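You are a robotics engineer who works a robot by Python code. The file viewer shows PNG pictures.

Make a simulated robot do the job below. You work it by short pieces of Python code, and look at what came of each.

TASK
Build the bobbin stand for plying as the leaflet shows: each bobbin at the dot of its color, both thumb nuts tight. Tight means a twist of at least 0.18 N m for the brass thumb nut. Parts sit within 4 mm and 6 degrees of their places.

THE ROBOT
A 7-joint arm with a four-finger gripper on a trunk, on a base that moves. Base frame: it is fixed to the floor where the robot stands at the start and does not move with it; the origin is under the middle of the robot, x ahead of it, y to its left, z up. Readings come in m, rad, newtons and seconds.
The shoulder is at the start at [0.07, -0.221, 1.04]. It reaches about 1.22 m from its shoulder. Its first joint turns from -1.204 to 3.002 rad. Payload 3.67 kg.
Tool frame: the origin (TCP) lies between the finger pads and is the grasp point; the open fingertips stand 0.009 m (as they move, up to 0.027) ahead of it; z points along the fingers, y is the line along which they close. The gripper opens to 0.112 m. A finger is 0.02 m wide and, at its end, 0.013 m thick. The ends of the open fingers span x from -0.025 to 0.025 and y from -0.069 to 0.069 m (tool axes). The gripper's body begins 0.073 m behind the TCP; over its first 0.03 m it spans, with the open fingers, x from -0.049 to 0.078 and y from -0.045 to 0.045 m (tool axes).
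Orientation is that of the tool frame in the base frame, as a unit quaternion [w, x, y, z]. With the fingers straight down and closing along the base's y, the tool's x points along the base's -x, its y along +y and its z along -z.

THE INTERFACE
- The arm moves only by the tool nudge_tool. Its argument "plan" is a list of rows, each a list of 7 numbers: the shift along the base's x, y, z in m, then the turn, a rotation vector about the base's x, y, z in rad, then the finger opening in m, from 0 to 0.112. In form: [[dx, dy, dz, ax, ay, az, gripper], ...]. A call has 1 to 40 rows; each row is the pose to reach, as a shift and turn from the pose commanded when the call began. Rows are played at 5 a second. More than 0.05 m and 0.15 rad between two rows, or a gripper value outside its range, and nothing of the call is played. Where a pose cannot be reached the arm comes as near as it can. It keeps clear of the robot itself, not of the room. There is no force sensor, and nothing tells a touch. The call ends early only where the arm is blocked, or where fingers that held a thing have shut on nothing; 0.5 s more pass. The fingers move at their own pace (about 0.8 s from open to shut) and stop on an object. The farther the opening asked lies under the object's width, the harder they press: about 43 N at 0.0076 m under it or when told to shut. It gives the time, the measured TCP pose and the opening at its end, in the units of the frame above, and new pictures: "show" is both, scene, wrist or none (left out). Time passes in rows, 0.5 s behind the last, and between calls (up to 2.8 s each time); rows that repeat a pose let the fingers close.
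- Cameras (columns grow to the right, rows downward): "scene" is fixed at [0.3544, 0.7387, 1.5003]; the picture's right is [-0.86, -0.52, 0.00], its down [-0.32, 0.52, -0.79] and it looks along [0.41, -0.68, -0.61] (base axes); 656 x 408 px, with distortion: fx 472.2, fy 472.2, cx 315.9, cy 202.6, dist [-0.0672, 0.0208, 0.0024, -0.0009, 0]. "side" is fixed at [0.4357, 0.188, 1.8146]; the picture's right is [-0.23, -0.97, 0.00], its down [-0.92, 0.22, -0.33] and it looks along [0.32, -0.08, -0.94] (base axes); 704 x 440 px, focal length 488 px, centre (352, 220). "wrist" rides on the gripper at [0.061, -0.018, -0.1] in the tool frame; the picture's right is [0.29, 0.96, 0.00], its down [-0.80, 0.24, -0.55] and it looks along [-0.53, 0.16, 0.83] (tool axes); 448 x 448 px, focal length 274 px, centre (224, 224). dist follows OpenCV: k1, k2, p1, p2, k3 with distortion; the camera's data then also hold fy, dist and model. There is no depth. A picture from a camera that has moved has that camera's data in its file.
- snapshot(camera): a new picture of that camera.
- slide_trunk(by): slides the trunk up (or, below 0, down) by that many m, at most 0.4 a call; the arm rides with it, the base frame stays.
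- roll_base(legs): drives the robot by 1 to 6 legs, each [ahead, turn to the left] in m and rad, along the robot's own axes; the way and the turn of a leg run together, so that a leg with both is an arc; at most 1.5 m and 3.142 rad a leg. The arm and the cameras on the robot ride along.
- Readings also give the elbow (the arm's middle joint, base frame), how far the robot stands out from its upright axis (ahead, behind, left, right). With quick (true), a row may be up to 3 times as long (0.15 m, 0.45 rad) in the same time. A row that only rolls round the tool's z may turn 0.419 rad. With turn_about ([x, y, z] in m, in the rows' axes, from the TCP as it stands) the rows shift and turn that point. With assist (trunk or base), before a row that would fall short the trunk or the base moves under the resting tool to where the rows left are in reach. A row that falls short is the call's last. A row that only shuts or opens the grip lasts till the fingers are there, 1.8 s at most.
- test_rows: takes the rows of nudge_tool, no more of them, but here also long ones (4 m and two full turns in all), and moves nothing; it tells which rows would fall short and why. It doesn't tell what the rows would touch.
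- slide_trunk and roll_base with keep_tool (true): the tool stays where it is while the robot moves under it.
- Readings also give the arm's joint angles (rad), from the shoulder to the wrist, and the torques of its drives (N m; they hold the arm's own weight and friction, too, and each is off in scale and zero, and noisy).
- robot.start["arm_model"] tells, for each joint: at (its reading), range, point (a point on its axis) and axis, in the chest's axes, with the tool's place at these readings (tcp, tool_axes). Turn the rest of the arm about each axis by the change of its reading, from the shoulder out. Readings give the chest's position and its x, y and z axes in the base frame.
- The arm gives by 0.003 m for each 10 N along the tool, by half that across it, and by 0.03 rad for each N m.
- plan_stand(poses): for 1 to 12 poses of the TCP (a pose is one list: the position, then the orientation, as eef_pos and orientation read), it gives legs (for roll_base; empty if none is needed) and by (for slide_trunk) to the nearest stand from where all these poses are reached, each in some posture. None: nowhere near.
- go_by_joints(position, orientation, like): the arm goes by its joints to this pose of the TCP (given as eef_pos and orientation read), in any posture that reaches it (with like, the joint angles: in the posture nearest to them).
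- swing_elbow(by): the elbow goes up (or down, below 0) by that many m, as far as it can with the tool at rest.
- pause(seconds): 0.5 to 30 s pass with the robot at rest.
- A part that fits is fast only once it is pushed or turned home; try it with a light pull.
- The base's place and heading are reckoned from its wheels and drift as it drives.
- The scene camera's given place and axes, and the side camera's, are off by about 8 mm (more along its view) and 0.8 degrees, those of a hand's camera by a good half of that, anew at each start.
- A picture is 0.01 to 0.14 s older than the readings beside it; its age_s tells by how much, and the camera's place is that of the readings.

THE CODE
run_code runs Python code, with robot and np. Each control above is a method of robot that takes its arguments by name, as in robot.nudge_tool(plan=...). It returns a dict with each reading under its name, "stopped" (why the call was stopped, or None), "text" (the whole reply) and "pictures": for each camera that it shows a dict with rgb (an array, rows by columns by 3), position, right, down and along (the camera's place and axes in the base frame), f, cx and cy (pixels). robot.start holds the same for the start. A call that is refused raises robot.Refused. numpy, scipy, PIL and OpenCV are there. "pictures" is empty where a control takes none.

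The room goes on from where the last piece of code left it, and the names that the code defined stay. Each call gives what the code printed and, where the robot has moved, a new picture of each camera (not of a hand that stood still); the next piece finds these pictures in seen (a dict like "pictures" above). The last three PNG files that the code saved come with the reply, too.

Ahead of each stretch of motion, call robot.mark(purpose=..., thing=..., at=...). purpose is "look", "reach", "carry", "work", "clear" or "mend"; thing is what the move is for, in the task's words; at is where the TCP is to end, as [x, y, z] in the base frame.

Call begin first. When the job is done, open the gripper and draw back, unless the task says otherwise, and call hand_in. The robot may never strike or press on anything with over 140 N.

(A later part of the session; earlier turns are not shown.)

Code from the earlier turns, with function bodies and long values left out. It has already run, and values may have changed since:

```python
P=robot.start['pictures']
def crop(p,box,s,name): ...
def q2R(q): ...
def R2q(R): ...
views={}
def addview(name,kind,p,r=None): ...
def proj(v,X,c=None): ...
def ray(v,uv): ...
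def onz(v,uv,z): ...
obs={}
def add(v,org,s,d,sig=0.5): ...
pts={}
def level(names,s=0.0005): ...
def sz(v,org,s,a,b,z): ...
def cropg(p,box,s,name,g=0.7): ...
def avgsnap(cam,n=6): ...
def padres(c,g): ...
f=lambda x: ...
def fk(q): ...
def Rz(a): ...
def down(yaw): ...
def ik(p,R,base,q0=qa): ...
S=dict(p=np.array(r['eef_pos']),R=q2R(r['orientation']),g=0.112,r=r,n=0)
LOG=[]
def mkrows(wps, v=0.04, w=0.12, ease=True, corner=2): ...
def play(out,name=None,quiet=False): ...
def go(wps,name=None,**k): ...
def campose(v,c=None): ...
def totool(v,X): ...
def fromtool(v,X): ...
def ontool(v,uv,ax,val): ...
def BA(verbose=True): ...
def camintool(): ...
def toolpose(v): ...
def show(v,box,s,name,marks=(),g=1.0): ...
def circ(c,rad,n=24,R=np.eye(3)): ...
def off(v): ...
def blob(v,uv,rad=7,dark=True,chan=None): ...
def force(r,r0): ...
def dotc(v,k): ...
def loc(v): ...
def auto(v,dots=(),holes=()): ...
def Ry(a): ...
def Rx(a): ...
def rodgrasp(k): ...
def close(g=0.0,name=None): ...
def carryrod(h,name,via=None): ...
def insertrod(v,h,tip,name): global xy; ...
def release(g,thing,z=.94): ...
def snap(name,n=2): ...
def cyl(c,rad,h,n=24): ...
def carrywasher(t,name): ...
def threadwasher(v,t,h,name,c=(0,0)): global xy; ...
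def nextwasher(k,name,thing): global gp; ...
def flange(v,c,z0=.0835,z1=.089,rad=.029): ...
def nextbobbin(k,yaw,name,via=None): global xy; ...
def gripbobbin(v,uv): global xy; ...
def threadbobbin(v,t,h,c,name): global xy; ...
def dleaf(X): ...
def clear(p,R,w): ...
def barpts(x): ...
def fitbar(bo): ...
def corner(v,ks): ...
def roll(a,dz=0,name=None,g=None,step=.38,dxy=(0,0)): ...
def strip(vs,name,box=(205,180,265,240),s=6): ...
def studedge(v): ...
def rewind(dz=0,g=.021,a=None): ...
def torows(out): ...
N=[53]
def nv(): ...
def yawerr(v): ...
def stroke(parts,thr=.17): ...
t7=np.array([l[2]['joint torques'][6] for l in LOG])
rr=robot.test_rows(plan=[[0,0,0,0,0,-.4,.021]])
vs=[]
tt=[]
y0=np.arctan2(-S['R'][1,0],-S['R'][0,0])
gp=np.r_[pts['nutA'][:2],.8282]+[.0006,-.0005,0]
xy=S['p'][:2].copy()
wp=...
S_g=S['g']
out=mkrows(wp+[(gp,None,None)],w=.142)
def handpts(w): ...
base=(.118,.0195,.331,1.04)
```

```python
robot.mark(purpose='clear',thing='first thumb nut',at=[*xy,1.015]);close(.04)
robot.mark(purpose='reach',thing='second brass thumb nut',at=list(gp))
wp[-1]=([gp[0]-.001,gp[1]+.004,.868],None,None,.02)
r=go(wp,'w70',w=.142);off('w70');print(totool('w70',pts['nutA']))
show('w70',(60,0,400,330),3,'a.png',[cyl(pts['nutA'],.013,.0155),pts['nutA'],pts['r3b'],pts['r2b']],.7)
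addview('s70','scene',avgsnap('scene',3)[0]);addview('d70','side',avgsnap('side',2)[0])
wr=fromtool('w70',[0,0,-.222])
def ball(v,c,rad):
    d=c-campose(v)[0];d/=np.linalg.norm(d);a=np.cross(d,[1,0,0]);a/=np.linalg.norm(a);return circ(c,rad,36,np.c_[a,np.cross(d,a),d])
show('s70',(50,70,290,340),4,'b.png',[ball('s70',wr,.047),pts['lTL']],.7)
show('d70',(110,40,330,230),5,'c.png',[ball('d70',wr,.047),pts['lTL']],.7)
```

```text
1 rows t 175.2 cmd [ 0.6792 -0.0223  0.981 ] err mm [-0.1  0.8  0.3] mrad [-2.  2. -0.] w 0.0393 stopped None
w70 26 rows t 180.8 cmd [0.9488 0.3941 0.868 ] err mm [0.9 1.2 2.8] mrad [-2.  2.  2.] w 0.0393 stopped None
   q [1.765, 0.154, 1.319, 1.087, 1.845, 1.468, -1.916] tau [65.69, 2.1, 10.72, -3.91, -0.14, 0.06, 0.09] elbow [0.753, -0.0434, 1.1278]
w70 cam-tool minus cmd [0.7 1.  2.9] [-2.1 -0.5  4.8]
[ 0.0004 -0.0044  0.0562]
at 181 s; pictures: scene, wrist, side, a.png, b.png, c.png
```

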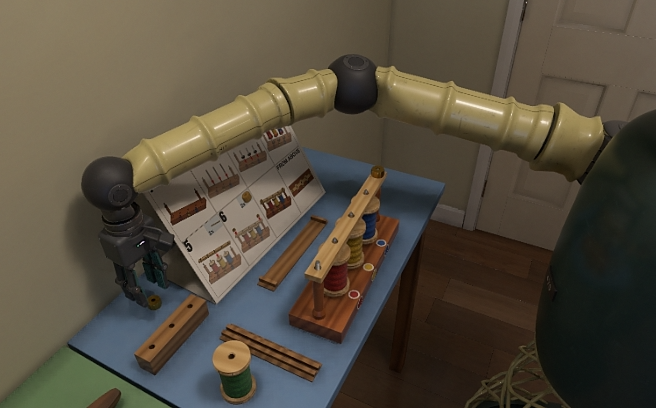

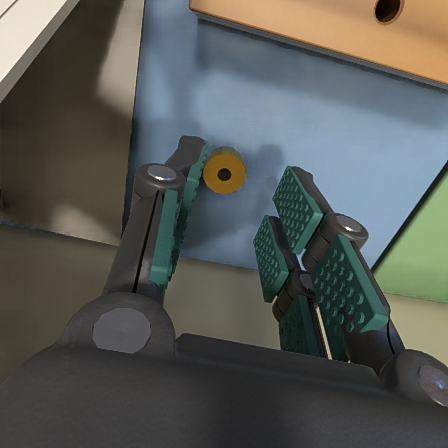

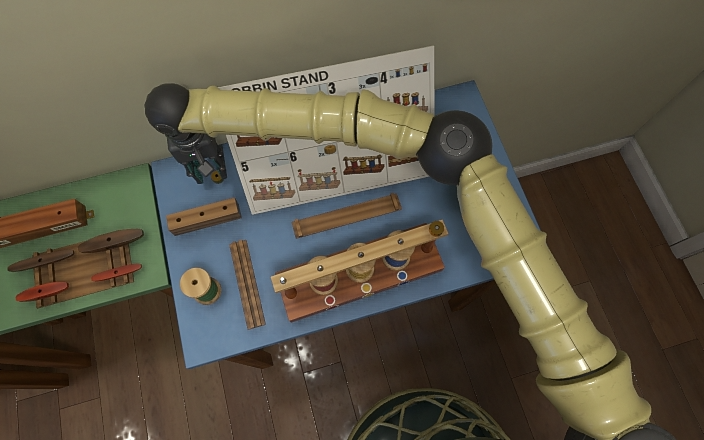

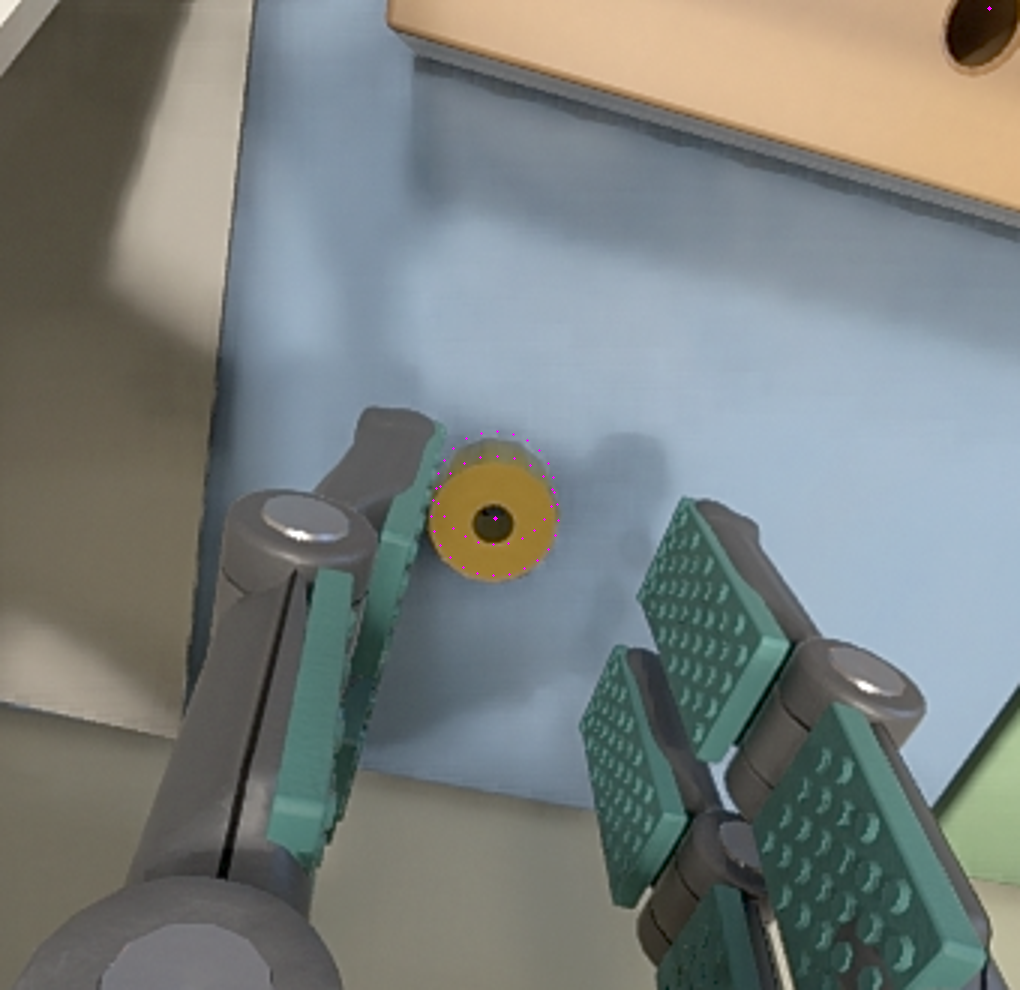

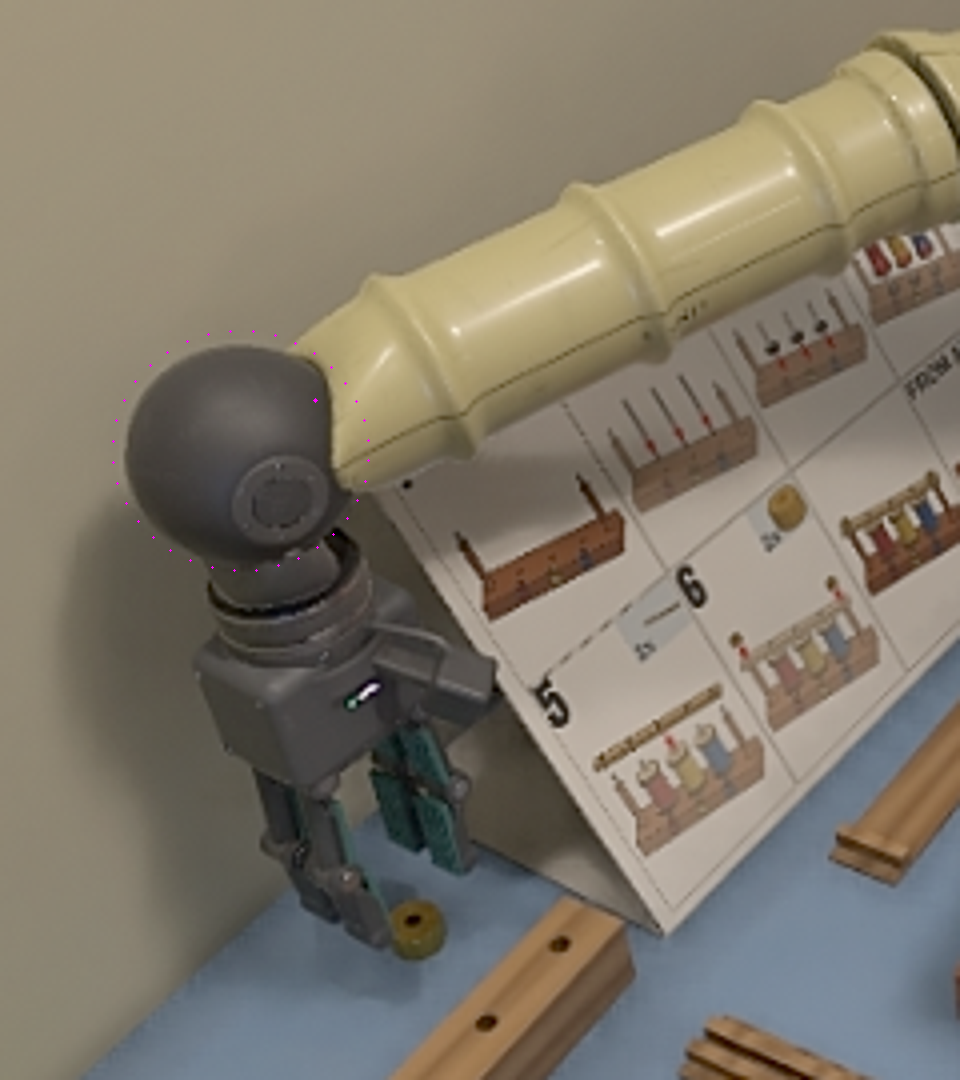

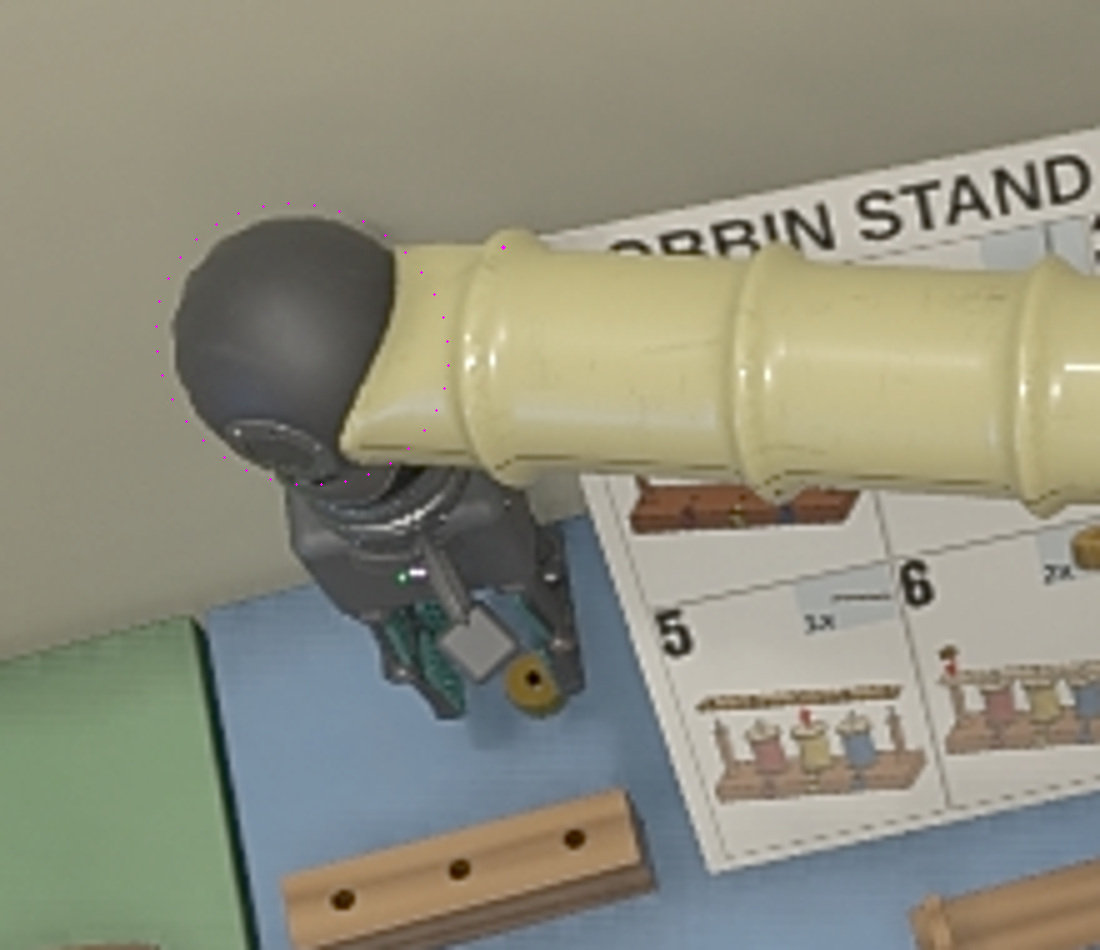

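```python
d=onz('w70',np.array([493,524])/3+[60,0],.8145)-toolpose('w70')[0];print(d);xy=S['p'][:2]+d[:2]
r=go([([*xy,.848],None,None,.01),([*xy,.827],None,None,.01)])
r=close(.017,'w71');off('w71')
t=pts['sL']+[.0005,-.001,0]
robot.mark(purpose='carry',thing='second thumb nut onto the left stud',at=[t[0],t[1],.988])
wp=[([xy[0],xy[1]+.002,.86],None,None,.018),([.935,.402,.91],None,None,.03),([.885,.4,.965],down(.1),None),([.76,.34,1.022],down(.85),None),([t[0]+.013,t[1]+.007,1.025],down(1.5),None),([t[0],t[1],1.008],down(1.53),None,.015)]
print([clear(*o)[0] for o in mkrows(wp,w=.14)][:8])
if .02<r['width']<.028:
    r=go(wp,'w72',w=.14)
    show('w72',(60,0,448,360),3,'b.png',[pts[k] for k in ['cFL','cNL','sL','dR','dY','green']],.8)
    show('w72',(170,130,300,260),8,'a.png',[fromtool('w72',np.vstack([circ([0,0,.015],.013),circ([0,0,.029],.013)])),pts['sL'],circ([*pts['sL'][:2],.953],.0065)],.7)
```

```text
[ 0.0012 -0.0044 -0.0564]
 6 rows t 182.2 cmd [0.9499 0.3897 0.827 ] err mm [-0.   1.7  1.4] mrad [-2.  2.  2.] w 0.0393 stopped None
   q [1.726, 0.162, 1.3, 1.101, 1.82, 1.426, -1.911] tau [65.06, 0.66, 11.7, -3.69, -0.11, 0.17, -0.1] elbow [0.7595, -0.0484, 1.1095]
w71 1 rows t 183.0 cmd [0.9499 0.3897 0.827 ] err mm [0.3 1.7 1.2] mrad [-2.  2.  2.] w 0.0254 stopped None
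w71 cam-tool minus cmd [-0.  -0.1  1.5] [-1.8 -1.1  3.7]
[np.float64(0.016), np.float64(0.017), np.float64(0.021), np.float64(0.027), np.float64(0.029), np.float64(0.047), np.float64(0.056), np.float64(0.069)]
w72 18 rows t 187.0 cmd [0.647  0.2719 1.008 ] err mm [-0.5  1.5  1.2] mrad [ 1. -1. -2.] w 0.0254 stopped None
   q [1.908, 0.438, 1.593, 1.962, 1.915, 1.606, -2.808] tau [48.38, 1.89, 12.78, -6.48, 0.17, 0.25, -0.04] elbow [0.7478, -0.1986, 1.2035]
at 187 s; pictures: scene, wrist, side, b.png, a.png
```

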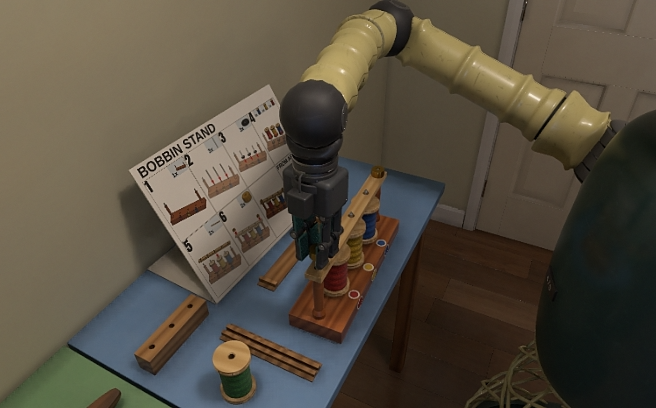

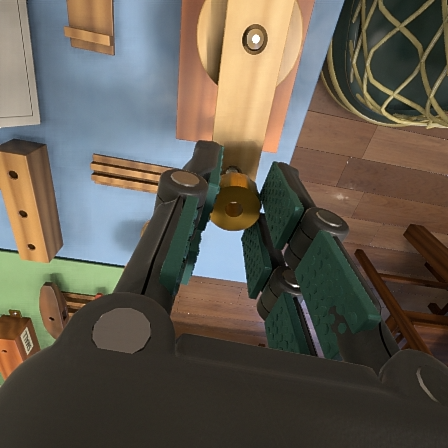

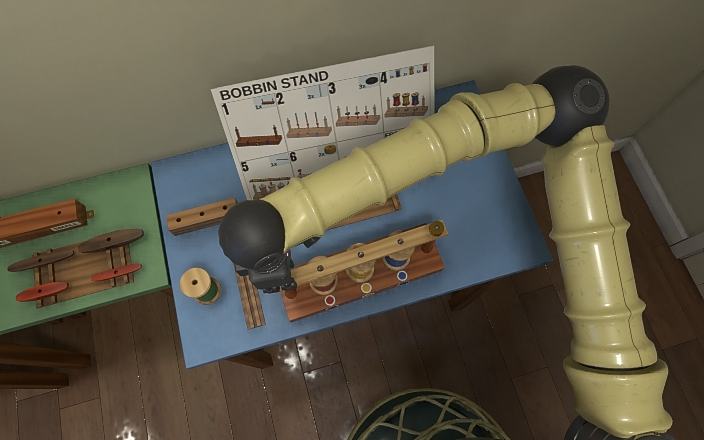

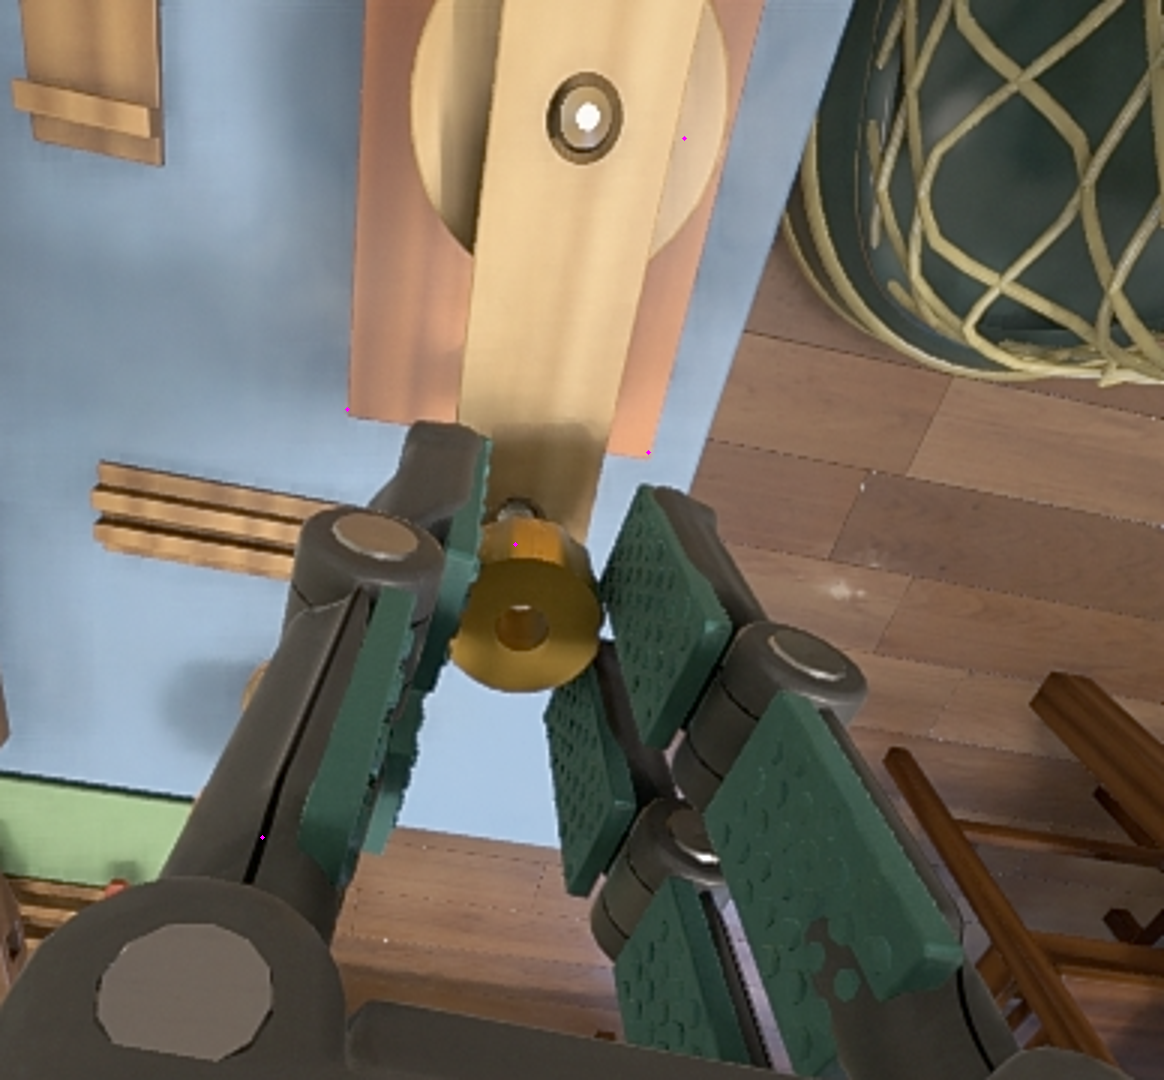

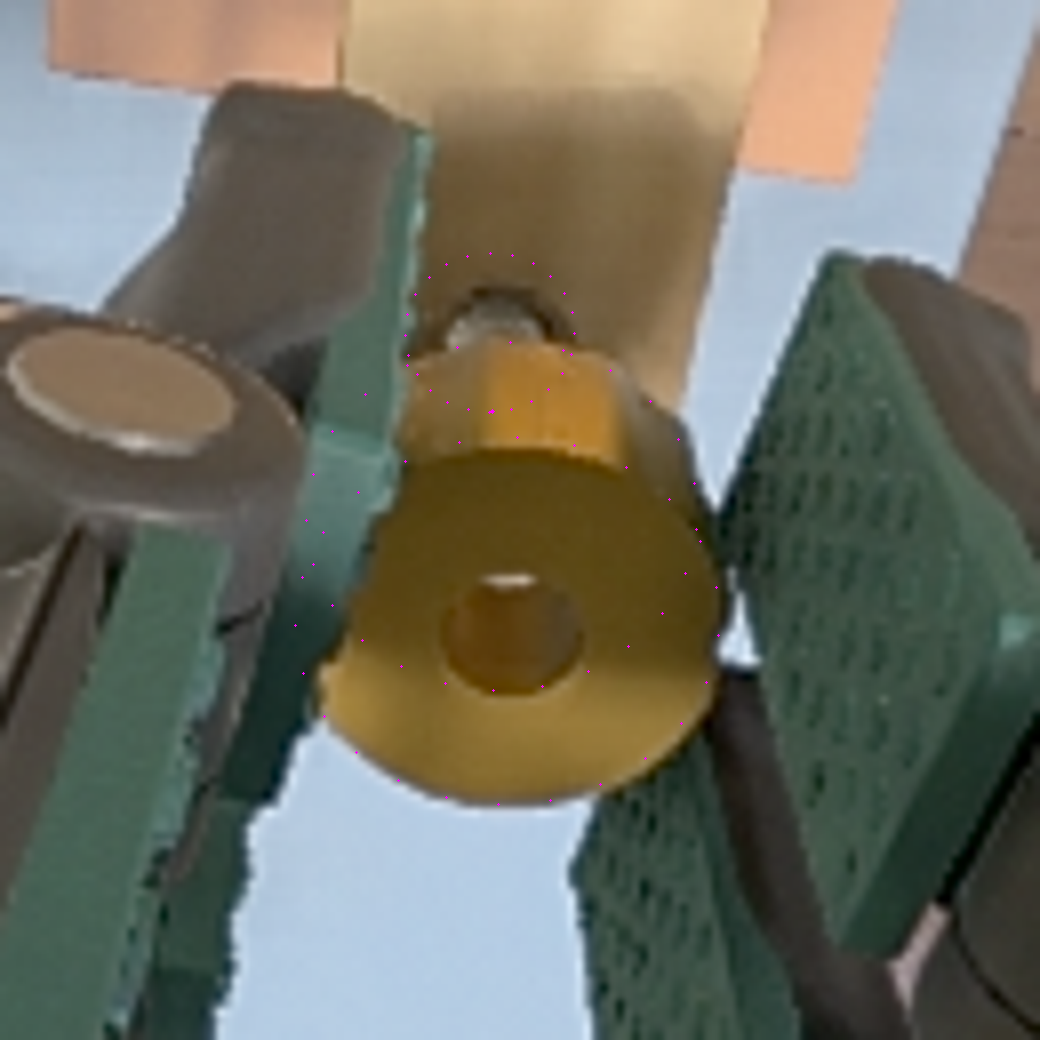

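```python
add('w72',(170,130),8,dict(cFL=(47,70),cNL=(853,184)),.35)
for k,uv in [('r3b',(12.5,174)),('r2b',(22,214)),('r1b',(30,246.5))]: obs[('w72',k)]=(blob('w72',uv,7),.5)
loc('w72');print(totool('w72',pts['sL']),onz('w72',np.array([588,117])/3+[60,0],.9607),pts['hR'])
r0=S['r'];d=pts['sL']-fromtool('w72',[-.0002,.0003,.03]);print(d)
assert np.linalg.norm(d[:2])<.002
xy=S['p'][:2]+d[:2]*.8
r=go([([*xy,.998],None,None,.005),([*xy,.9855],None,None,.003)],'w73');off('w73');print(force(r,r0),studedge('w73'))
strip(['w49','w73'],'a.png',(195,160,275,240),6)
```

```text
loc [ 0.8 -1.7 -0.4 -1.1 -1.1 -1.6] {'cFL': [0.3, 0.0], 'cNL': [-0.2, -0.2], 'r3b': [-0.1, -0.2], 'r2b': [-0.2, -0.2], 'r1b': [-0.2, 0.1]}
w72 cam-tool minus cmd [-0.7  1.1  1.1] [ 0.7 -5.3  1.6]
[ 0.0002 -0.      0.0421] [0.654  0.2034 0.9607] [0.6541 0.2033 0.8351]
[ 0.0004 -0.0004 -0.0121]
w73 8 rows t 188.9 cmd [0.6473 0.2716 0.9855] err mm [-1.1  0.2  0.5] mrad [ 1. -1. -2.] w 0.0254 stopped None
   q [1.887, 0.442, 1.574, 1.977, 1.887, 1.583, -2.803] tau [49.09, 0.03, 11.75, -6.8, -0.43, 0.63, -0.23] elbow [0.7528, -0.195, 1.1919]
w73 cam-tool minus cmd [0.8 2.3 2.6] [ 2.8 -0.7  2.6]
[-2.0003  0.5529  1.7504] (np.float64(209.0), np.float64(216.87))
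at 189 s; pictures: scene, wrist, side, a.png
```

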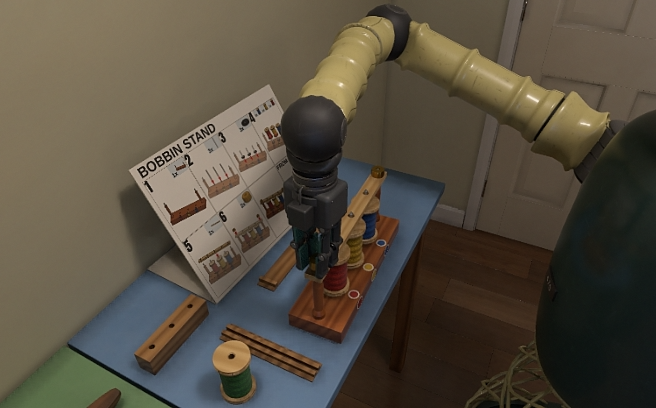

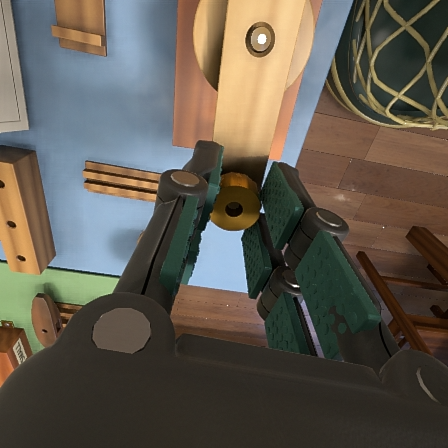

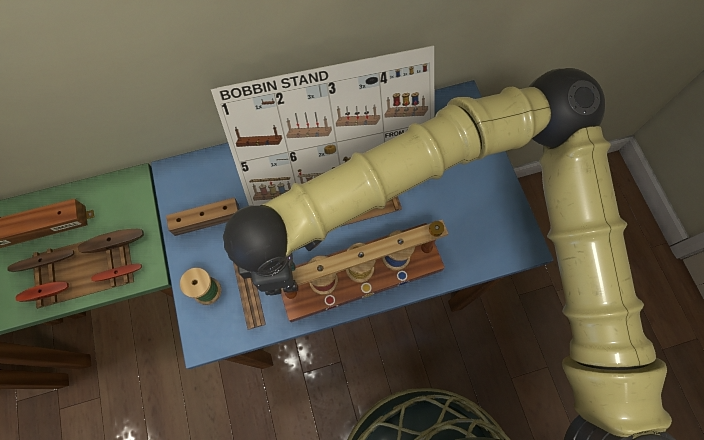

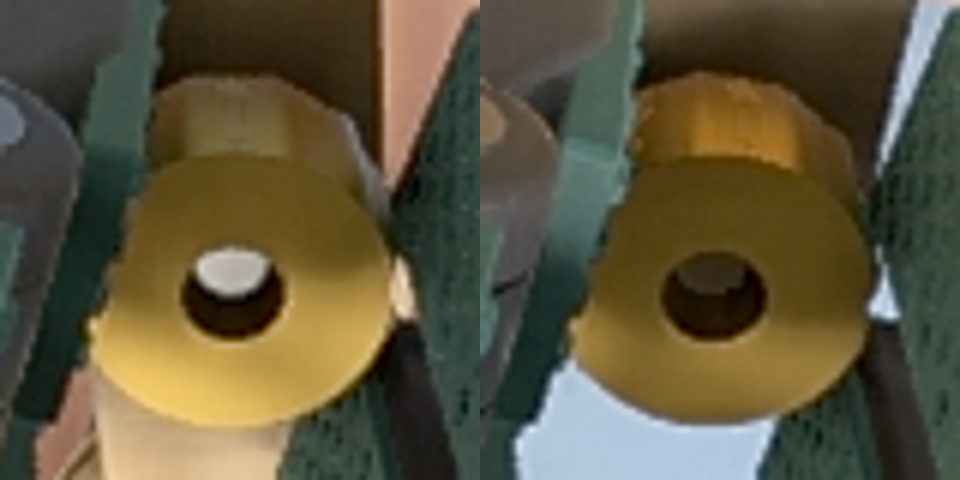

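```python
N[0]=73
robot.mark(purpose='work',thing='screw down second thumb nut',at=[*xy,.981])
v1=nv();r=roll(5.72,-.0013,v1,step=.41);off(v1);print(force(r,r0),studedge(v1))
rewind(.0015,a=5.72)
v2=stroke([5.72]);print(force(S['r'],r0))
strip(['w73',v1]+v2,'a.png',(195,160,275,240),5)
```

```text
w74 14 rows t 192.1 cmd [0.6473 0.2716 0.9842] err mm [-1.6  1.1  2.2] mrad [ 7.  0. -8.] w 0.0254 stopped None
   q [2.618, 0.122, 0.749, 1.979, 2.588, 0.908, 2.393] tau [36.47, 7.08, 2.03, -14.32, -0.88, 0.36, -0.13] elbow [0.535, -0.1123, 1.4759]
w74 cam-tool minus cmd [-0.6  2.1  2.9] [ 7.2 -0.5 -4.6]
[-17.3297   3.3827  -1.5405] (np.float64(210.07), np.float64(217.16))
 16 rows t 197.1 cmd [0.6473 0.2716 0.9857] err mm [-1.2  1.5  0.9] mrad [4. 4. 1.] w 0.0258 stopped None
   q [1.876, 0.443, 1.581, 1.976, 1.883, 1.587, -2.803] tau [48.41, 1.63, 12.91, -6.58, -0.23, 0.48, 0.13] elbow [0.7546, -0.197, 1.1853]
w75 14 rows t 200.3 cmd [0.6473 0.2716 0.9846] err mm [-0.3  1.2  0. ] mrad [ 2.  3. -6.] w 0.0258 stopped None
   q [2.602, 0.136, 0.764, 1.976, 2.564, 0.923, 2.409] tau [39.27, 5.84, 3.26, -14.47, -1.42, 0.51, -0.14] elbow [0.543, -0.117, 1.4694]
w75 cam-tool minus cmd [-1.4  3.9  1.7] [ 4.3  2.5 -1.5]
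   tau7 -0.14 (np.float64(210.87), np.float64(216.86))
[-17.2019   3.6249  -2.7322]
at 200 s; pictures: scene, wrist, side, a.png
```

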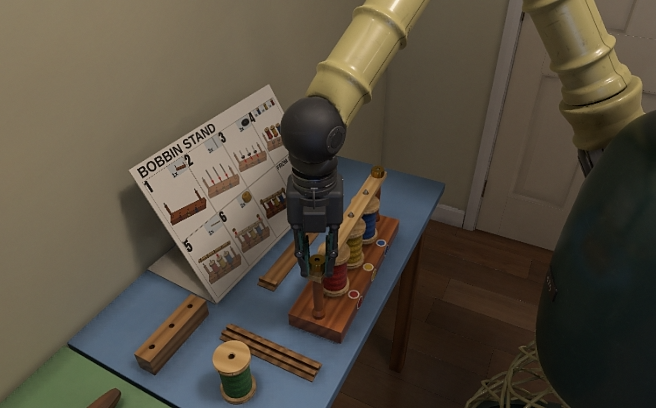

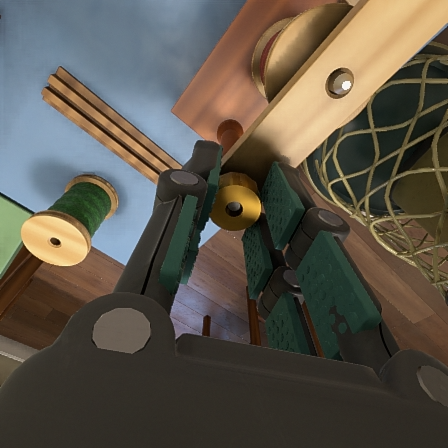

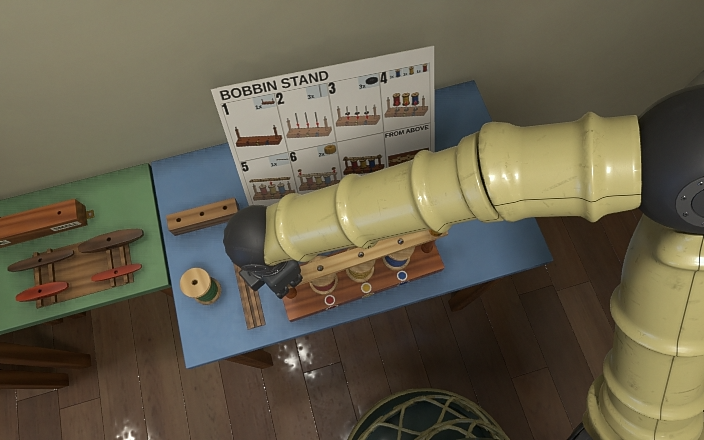

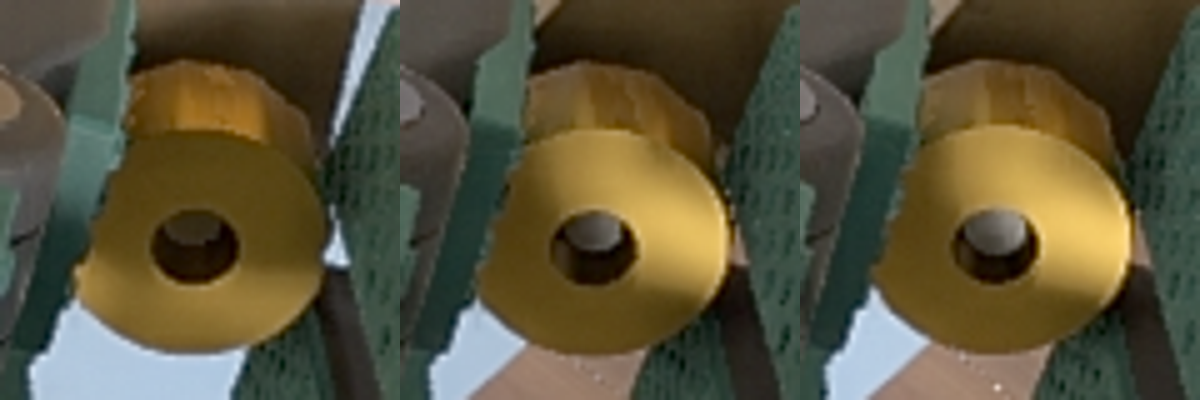

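```python
rewind(-.0003,a=5.72);va=stroke([5.2])
if S['r']['joint torques'][6]<.25:
    rewind(-.0002,a=5.2);va+=stroke([5.2])
strip(v2+va+['w58'],'a.png',(195,160,275,240),4)
```

```text
16 rows t 204.7 cmd [0.6473 0.2716 0.9843] err mm [-0.4 -0.8  0.6] mrad [-0. -3.  1.] w 0.0258 stopped None
   q [1.869, 0.443, 1.588, 1.979, 1.874, 1.595, -2.8] tau [48.46, 1.02, 12.48, -5.31, -0.43, 0.42, -0.18] elbow [0.7553, -0.192, 1.1786]
w76 13 rows t 207.7 cmd [0.6473 0.2716 0.9832] err mm [-0.1  1.3  0.6] mrad [ 3. -3. -6.] w 0.0256 stopped None
   q [2.508, 0.223, 0.876, 1.979, 2.402, 1.004, 2.028] tau [39.66, 3.87, 6.83, -10.82, 0.2, 0.82, -0.04] elbow [0.587, -0.1448, 1.4391]
w76 cam-tool minus cmd [-0.4  1.9  1.3] [ 4.3 -2.8 -1. ]
   tau7 -0.04 (np.float64(213.36), np.float64(213.97))
 15 rows t 211.9 cmd [0.6473 0.2716 0.983 ] err mm [-0.2  1.5  0.9] mrad [ 4.  1. -6.] w 0.0256 stopped None
   q [1.862, 0.443, 1.593, 1.979, 1.871, 1.597, -2.793] tau [47.51, 0.68, 12.57, -5.03, -0.39, 0.08, -0.13] elbow [0.7585, -0.1959, 1.1759]
w77 13 rows t 214.9 cmd [0.6473 0.2716 0.982 ] err mm [-0.3  0.5  1.1] mrad [ 7.  2. -6.] w 0.0256 stopped None
   q [2.491, 0.237, 0.894, 1.981, 2.379, 1.016, 2.046] tau [41.63, 6.04, 5.88, -12.05, -0.92, 1.4, -0.22] elbow [0.5957, -0.1482, 1.4327]
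w77 cam-tool minus cmd [0.4 2.7 1.3] [ 4.6 -0.5 -3. ]
   tau7 -0.22 (np.float64(214.24), np.float64(214.9))
at 215 s; pictures: scene, wrist, side, a.png
```

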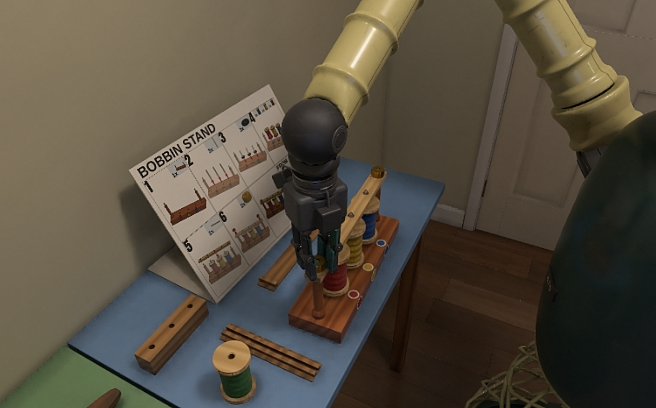

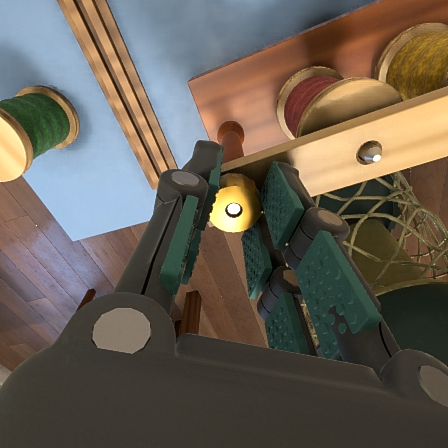

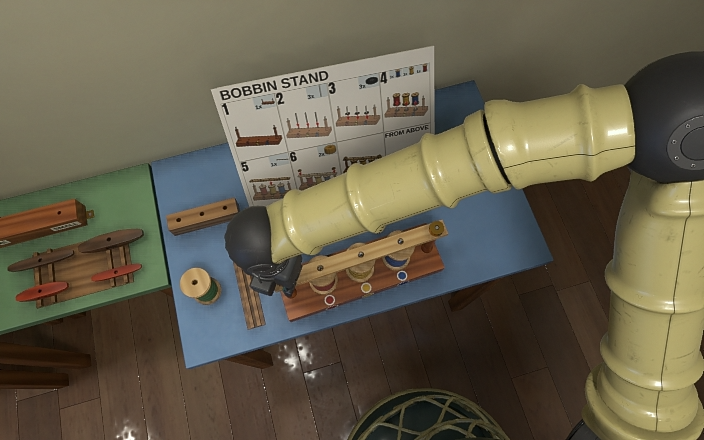

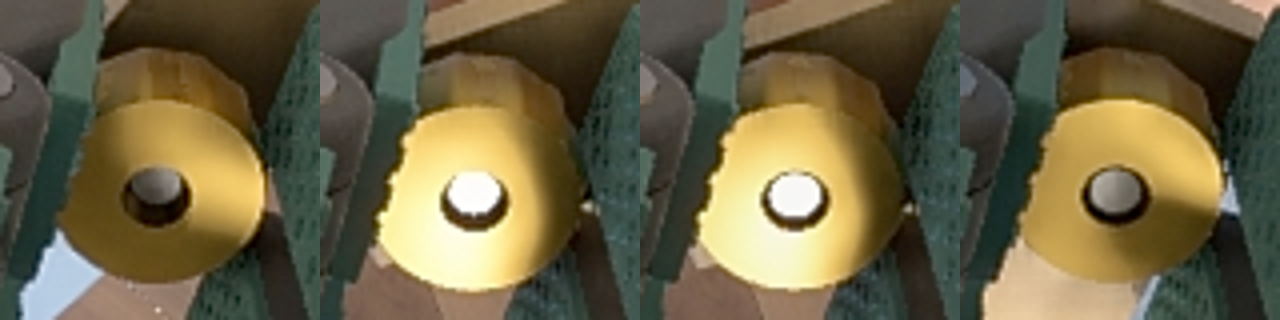

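```python
rewind(0,a=4.9)
vs=stroke([2.4,.8,.8,.6],.12);strip(['w77']+vs,'a.png',(205,165,265,240),5)
```

```text
14 rows t 218.9 cmd [0.6473 0.2716 0.982 ] err mm [-0.4  0.3  1.5] mrad [-3. -2.  4.] w 0.0261 stopped None
   q [1.887, 0.442, 1.566, 1.979, 1.883, 1.578, -2.505] tau [46.99, 1.38, 12.46, -6.43, -0.15, 0.46, -0.16] elbow [0.7554, -0.1979, 1.1909]
w78 6 rows t 220.7 cmd [0.6473 0.2716 0.9815] err mm [-0.4  0.7  1.4] mrad [2. 3. 1.] w 0.0261 stopped None
   q [2.121, 0.414, 1.306, 1.979, 2.03, 1.358, -0.195] tau [47.63, 1.06, 12.47, -8.47, -0.16, 0.7, -0.04] elbow [0.7145, -0.1966, 1.2871]
w78 cam-tool minus cmd [-1.4  1.4  1.8] [1.2 5.9 3.7]
   tau7 -0.04 (np.float64(214.85), np.float64(217.93))
w79 2 rows t 221.4 cmd [0.6473 0.2716 0.9813] err mm [-0.2  0.8  1.5] mrad [0. 0. 2.] w 0.0261 stopped None
   q [2.227, 0.379, 1.187, 1.979, 2.107, 1.262, 0.552] tau [43.87, 1.59, 10.21, -9.31, -0.59, 0.6, -0.19] elbow [0.6884, -0.189, 1.3314]
w79 cam-tool minus cmd [-1.3  1.3  2. ] [-0.1  4.4  5.6]
   tau7 -0.19 (np.float64(214.99), np.float64(217.88))
w80 2 rows t 222.4 cmd [0.6473 0.2716 0.9812] err mm [0.2 0.8 0.1] mrad [2. 2. 2.] w 0.0254 stopped None
   q [2.342, 0.326, 1.056, 1.979, 2.211, 1.152, 1.276] tau [40.88, 0.34, 9.88, -9.97, 0.15, -0.25, 0.12] elbow [0.6553, -0.1756, 1.3775]
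w80 cam-tool minus cmd [-1.2  2.1  2.6] [1.8 2.2 2.7]
   tau7 0.12 (np.float64(215.25), np.float64(217.37))
w81 2 rows t 223.2 cmd [0.6473 0.2716 0.9811] err mm [-0.3  1.   0.4] mrad [ 4.  2. -4.] w 0.026 stopped None
   q [2.433, 0.274, 0.956, 1.981, 2.307, 1.065, 1.803] tau [41.47, 4.6, 7.18, -11.04, -0.78, 0.66, -0.35] elbow [0.6201, -0.1591, 1.4139]
w81 cam-tool minus cmd [-2.3  2.3 -0.3] [6.5 1.1 1.4]
   tau7 -0.35 (np.float64(214.17), np.float64(214.23))
at 223 s; pictures: scene, wrist, side, a.png
```

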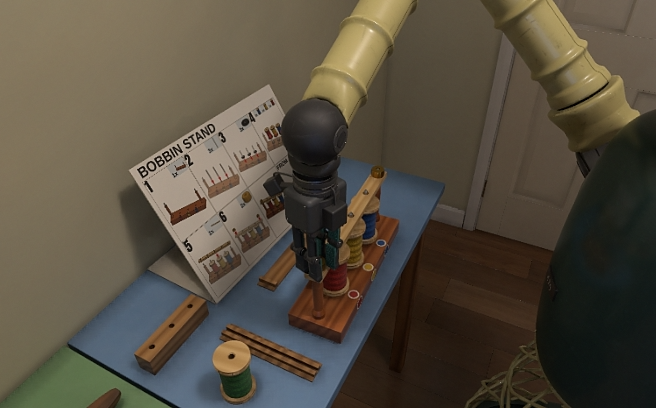

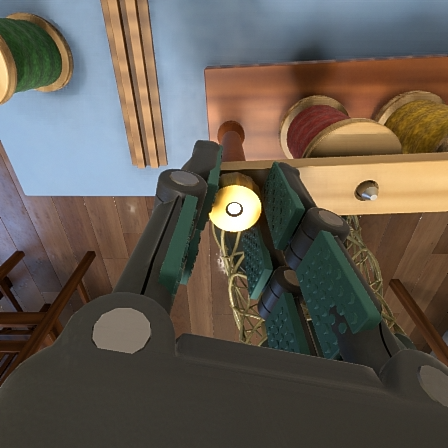

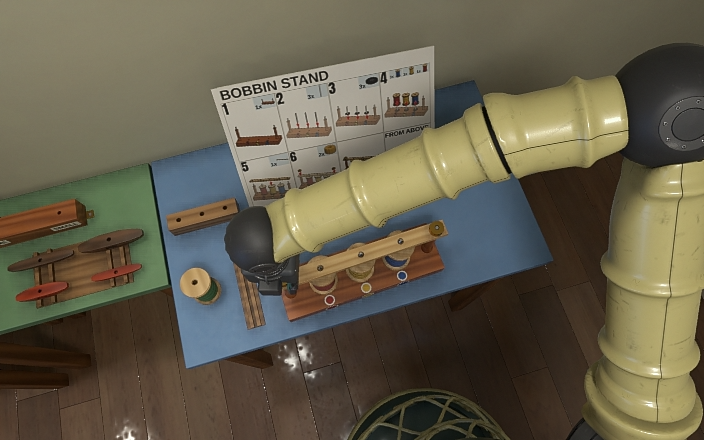

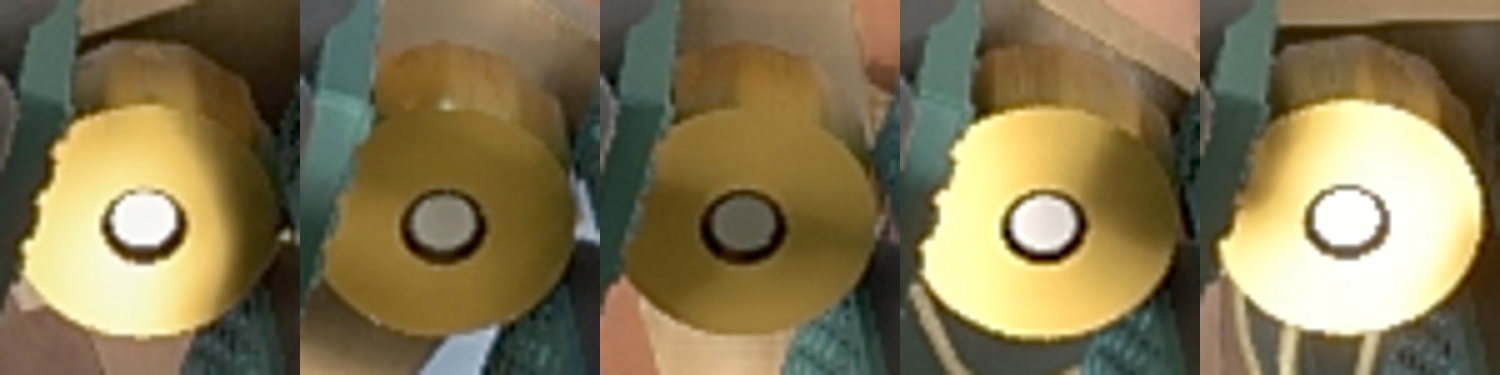

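```python
robot.mark(purpose='work',thing='tighten second thumb nut',at=list(S['p']))
close(.016)
vs=[];tt=[];ye=[]
for i in range(4):
    v=nv();r=roll(.11,0,v);vs.append(v);tt.append(r['joint torques'][6]);ye.append(yawerr(v))
    if tt[-1]>.65: break
print(tt,np.mean(tt)+.067,np.array(ye))
strip(vs,'a.png',(205,165,265,240),6)
```

```text
1 rows t 223.7 cmd [0.6473 0.2716 0.9811] err mm [-0.2  0.9  0.4] mrad [  2.  -0. -10.] w 0.026 stopped None
w82 1 rows t 224.3 cmd [0.6473 0.2716 0.9811] err mm [0.2 0.8 0.3] mrad [ 2. -0. 13.] w 0.0253 stopped None
   q [2.449, 0.262, 0.937, 1.981, 2.327, 1.051, 1.883] tau [42.2, 3.68, 7.52, -11.43, 0.1, 0.22, 0.27] elbow [0.6133, -0.156, 1.4198]
w83 1 rows t 224.9 cmd [0.6473 0.2716 0.9811] err mm [0.2 0.8 0.3] mrad [ 2.  2. 13.] w 0.0253 stopped None
   q [2.466, 0.251, 0.918, 1.979, 2.349, 1.033, 1.972] tau [41.31, 4.49, 7.27, -10.89, 0.31, 0.63, 0.29] elbow [0.6077, -0.152, 1.4237]
w84 1 rows t 225.4 cmd [0.6473 0.2716 0.9811] err mm [0.2 0.8 0.3] mrad [ 4.  1. 20.] w 0.0253 stopped None
   q [2.482, 0.239, 0.899, 1.981, 2.372, 1.019, 2.056] tau [42.85, 4.25, 7.31, -12.99, 0.04, 0.03, 0.49] elbow [0.5999, -0.1499, 1.4312]
w85 1 rows t 225.9 cmd [0.6473 0.2716 0.9811] err mm [0.3 0.7 0.3] mrad [4. 5. 8.] w 0.0253 stopped None
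   q [2.501, 0.223, 0.876, 1.979, 2.4, 1.0, 2.155] tau [41.38, 5.58, 7.31, -11.96, 0.01, 0.43, 0.03] elbow [0.5927, -0.1454, 1.436]
[0.27, 0.29, 0.49, 0.03] 0.337 [0.014  0.0161 0.0245 0.0095]
at 226 s; pictures: scene, wrist, side, a.png
```

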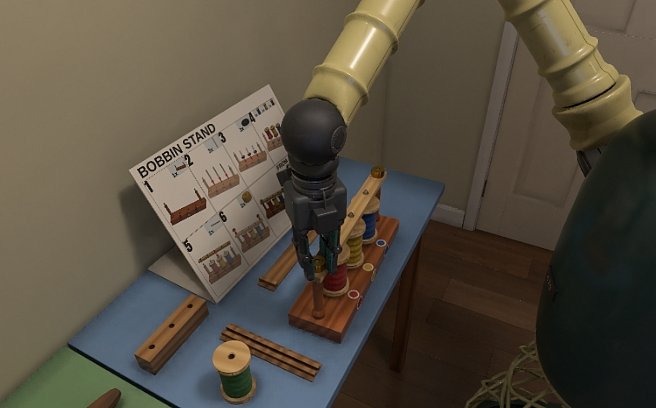

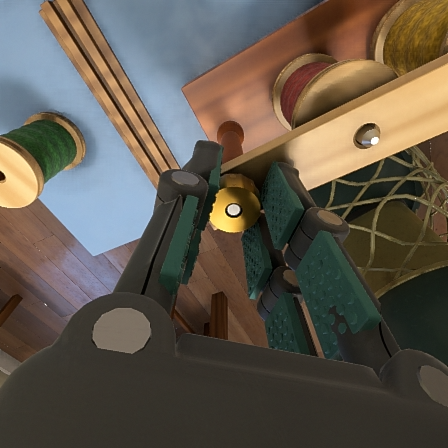

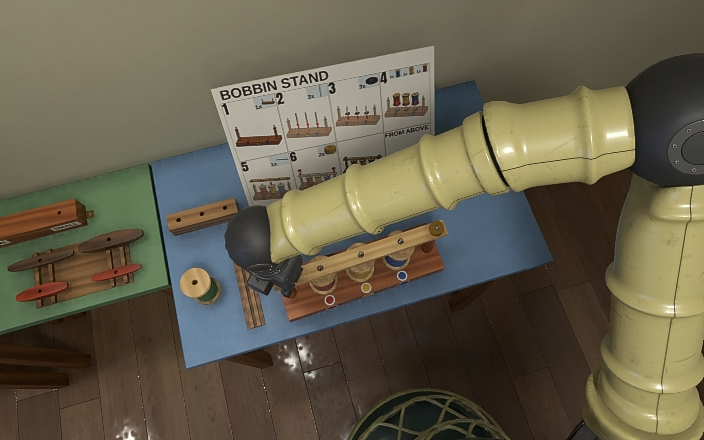

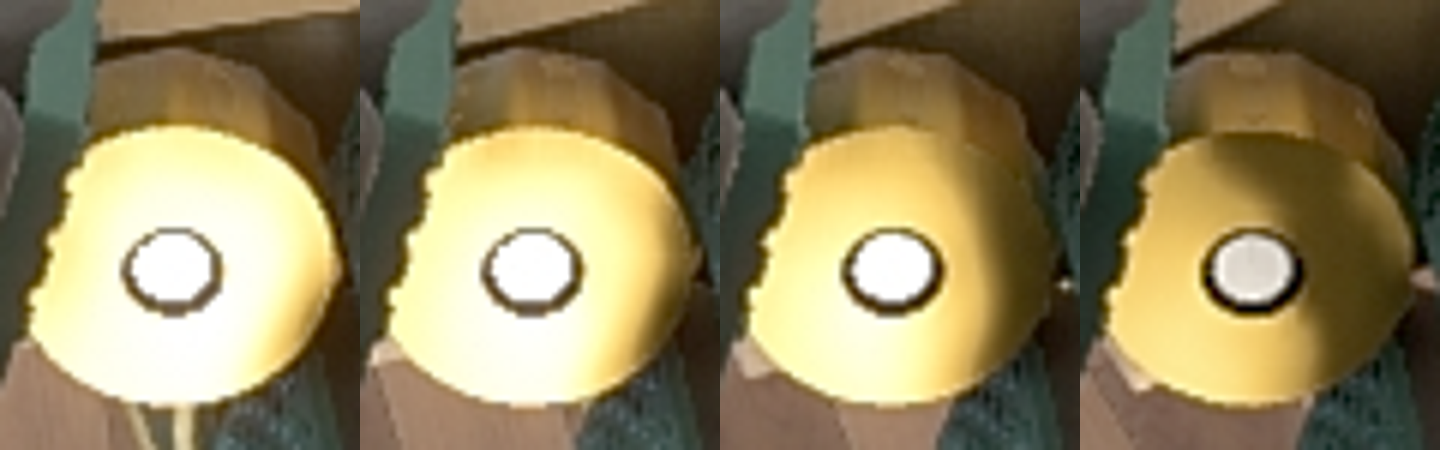

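```python
xy=S['p'][:2].copy()
robot.mark(purpose='clear',thing='finished bobbin stand',at=[.53,.29,1.09])
close(.042)
r=go([([*xy,1.02],None,None,.02),([.625,.276,1.06],None,.07),([.53,.29,1.09],None,.112)])
addview('sF','scene',avgsnap('scene',5)[0]);addview('dF','side',avgsnap('side',3)[0])
show('sF',(270,150,420,350),6,'a.png',[pts[k] for k in ['cFL','cNL','cNR','dR','dY','dB','sL','sR']],.7)
A=np.abs(views['sF']['p']['rgb'].astype(int)-P['scene']['rgb']).clip(0,85).astype(np.uint8)*3
crop(A,(60,70,460,408),3,'b.png')
```

```text
1 rows t 226.5 cmd [0.6473 0.2716 0.9811] err mm [0.6 0.5 0.1] mrad [-3. -1. -4.] w 0.0416 stopped None
 7 rows t 228.5 cmd [0.53 0.29 1.09] err mm [ 0.3 -0.3 -1.5] mrad [ 1. -3. -4.] w 0.1117 stopped None
   q [2.583, 0.246, 1.143, 2.014, 2.477, 1.176, 2.354] tau [33.81, 7.24, 8.05, -14.62, -0.04, 0.2, -0.26] elbow [0.5556, -0.1658, 1.4661]
at 228 s; pictures: scene, wrist, side, a.png, b.png
```

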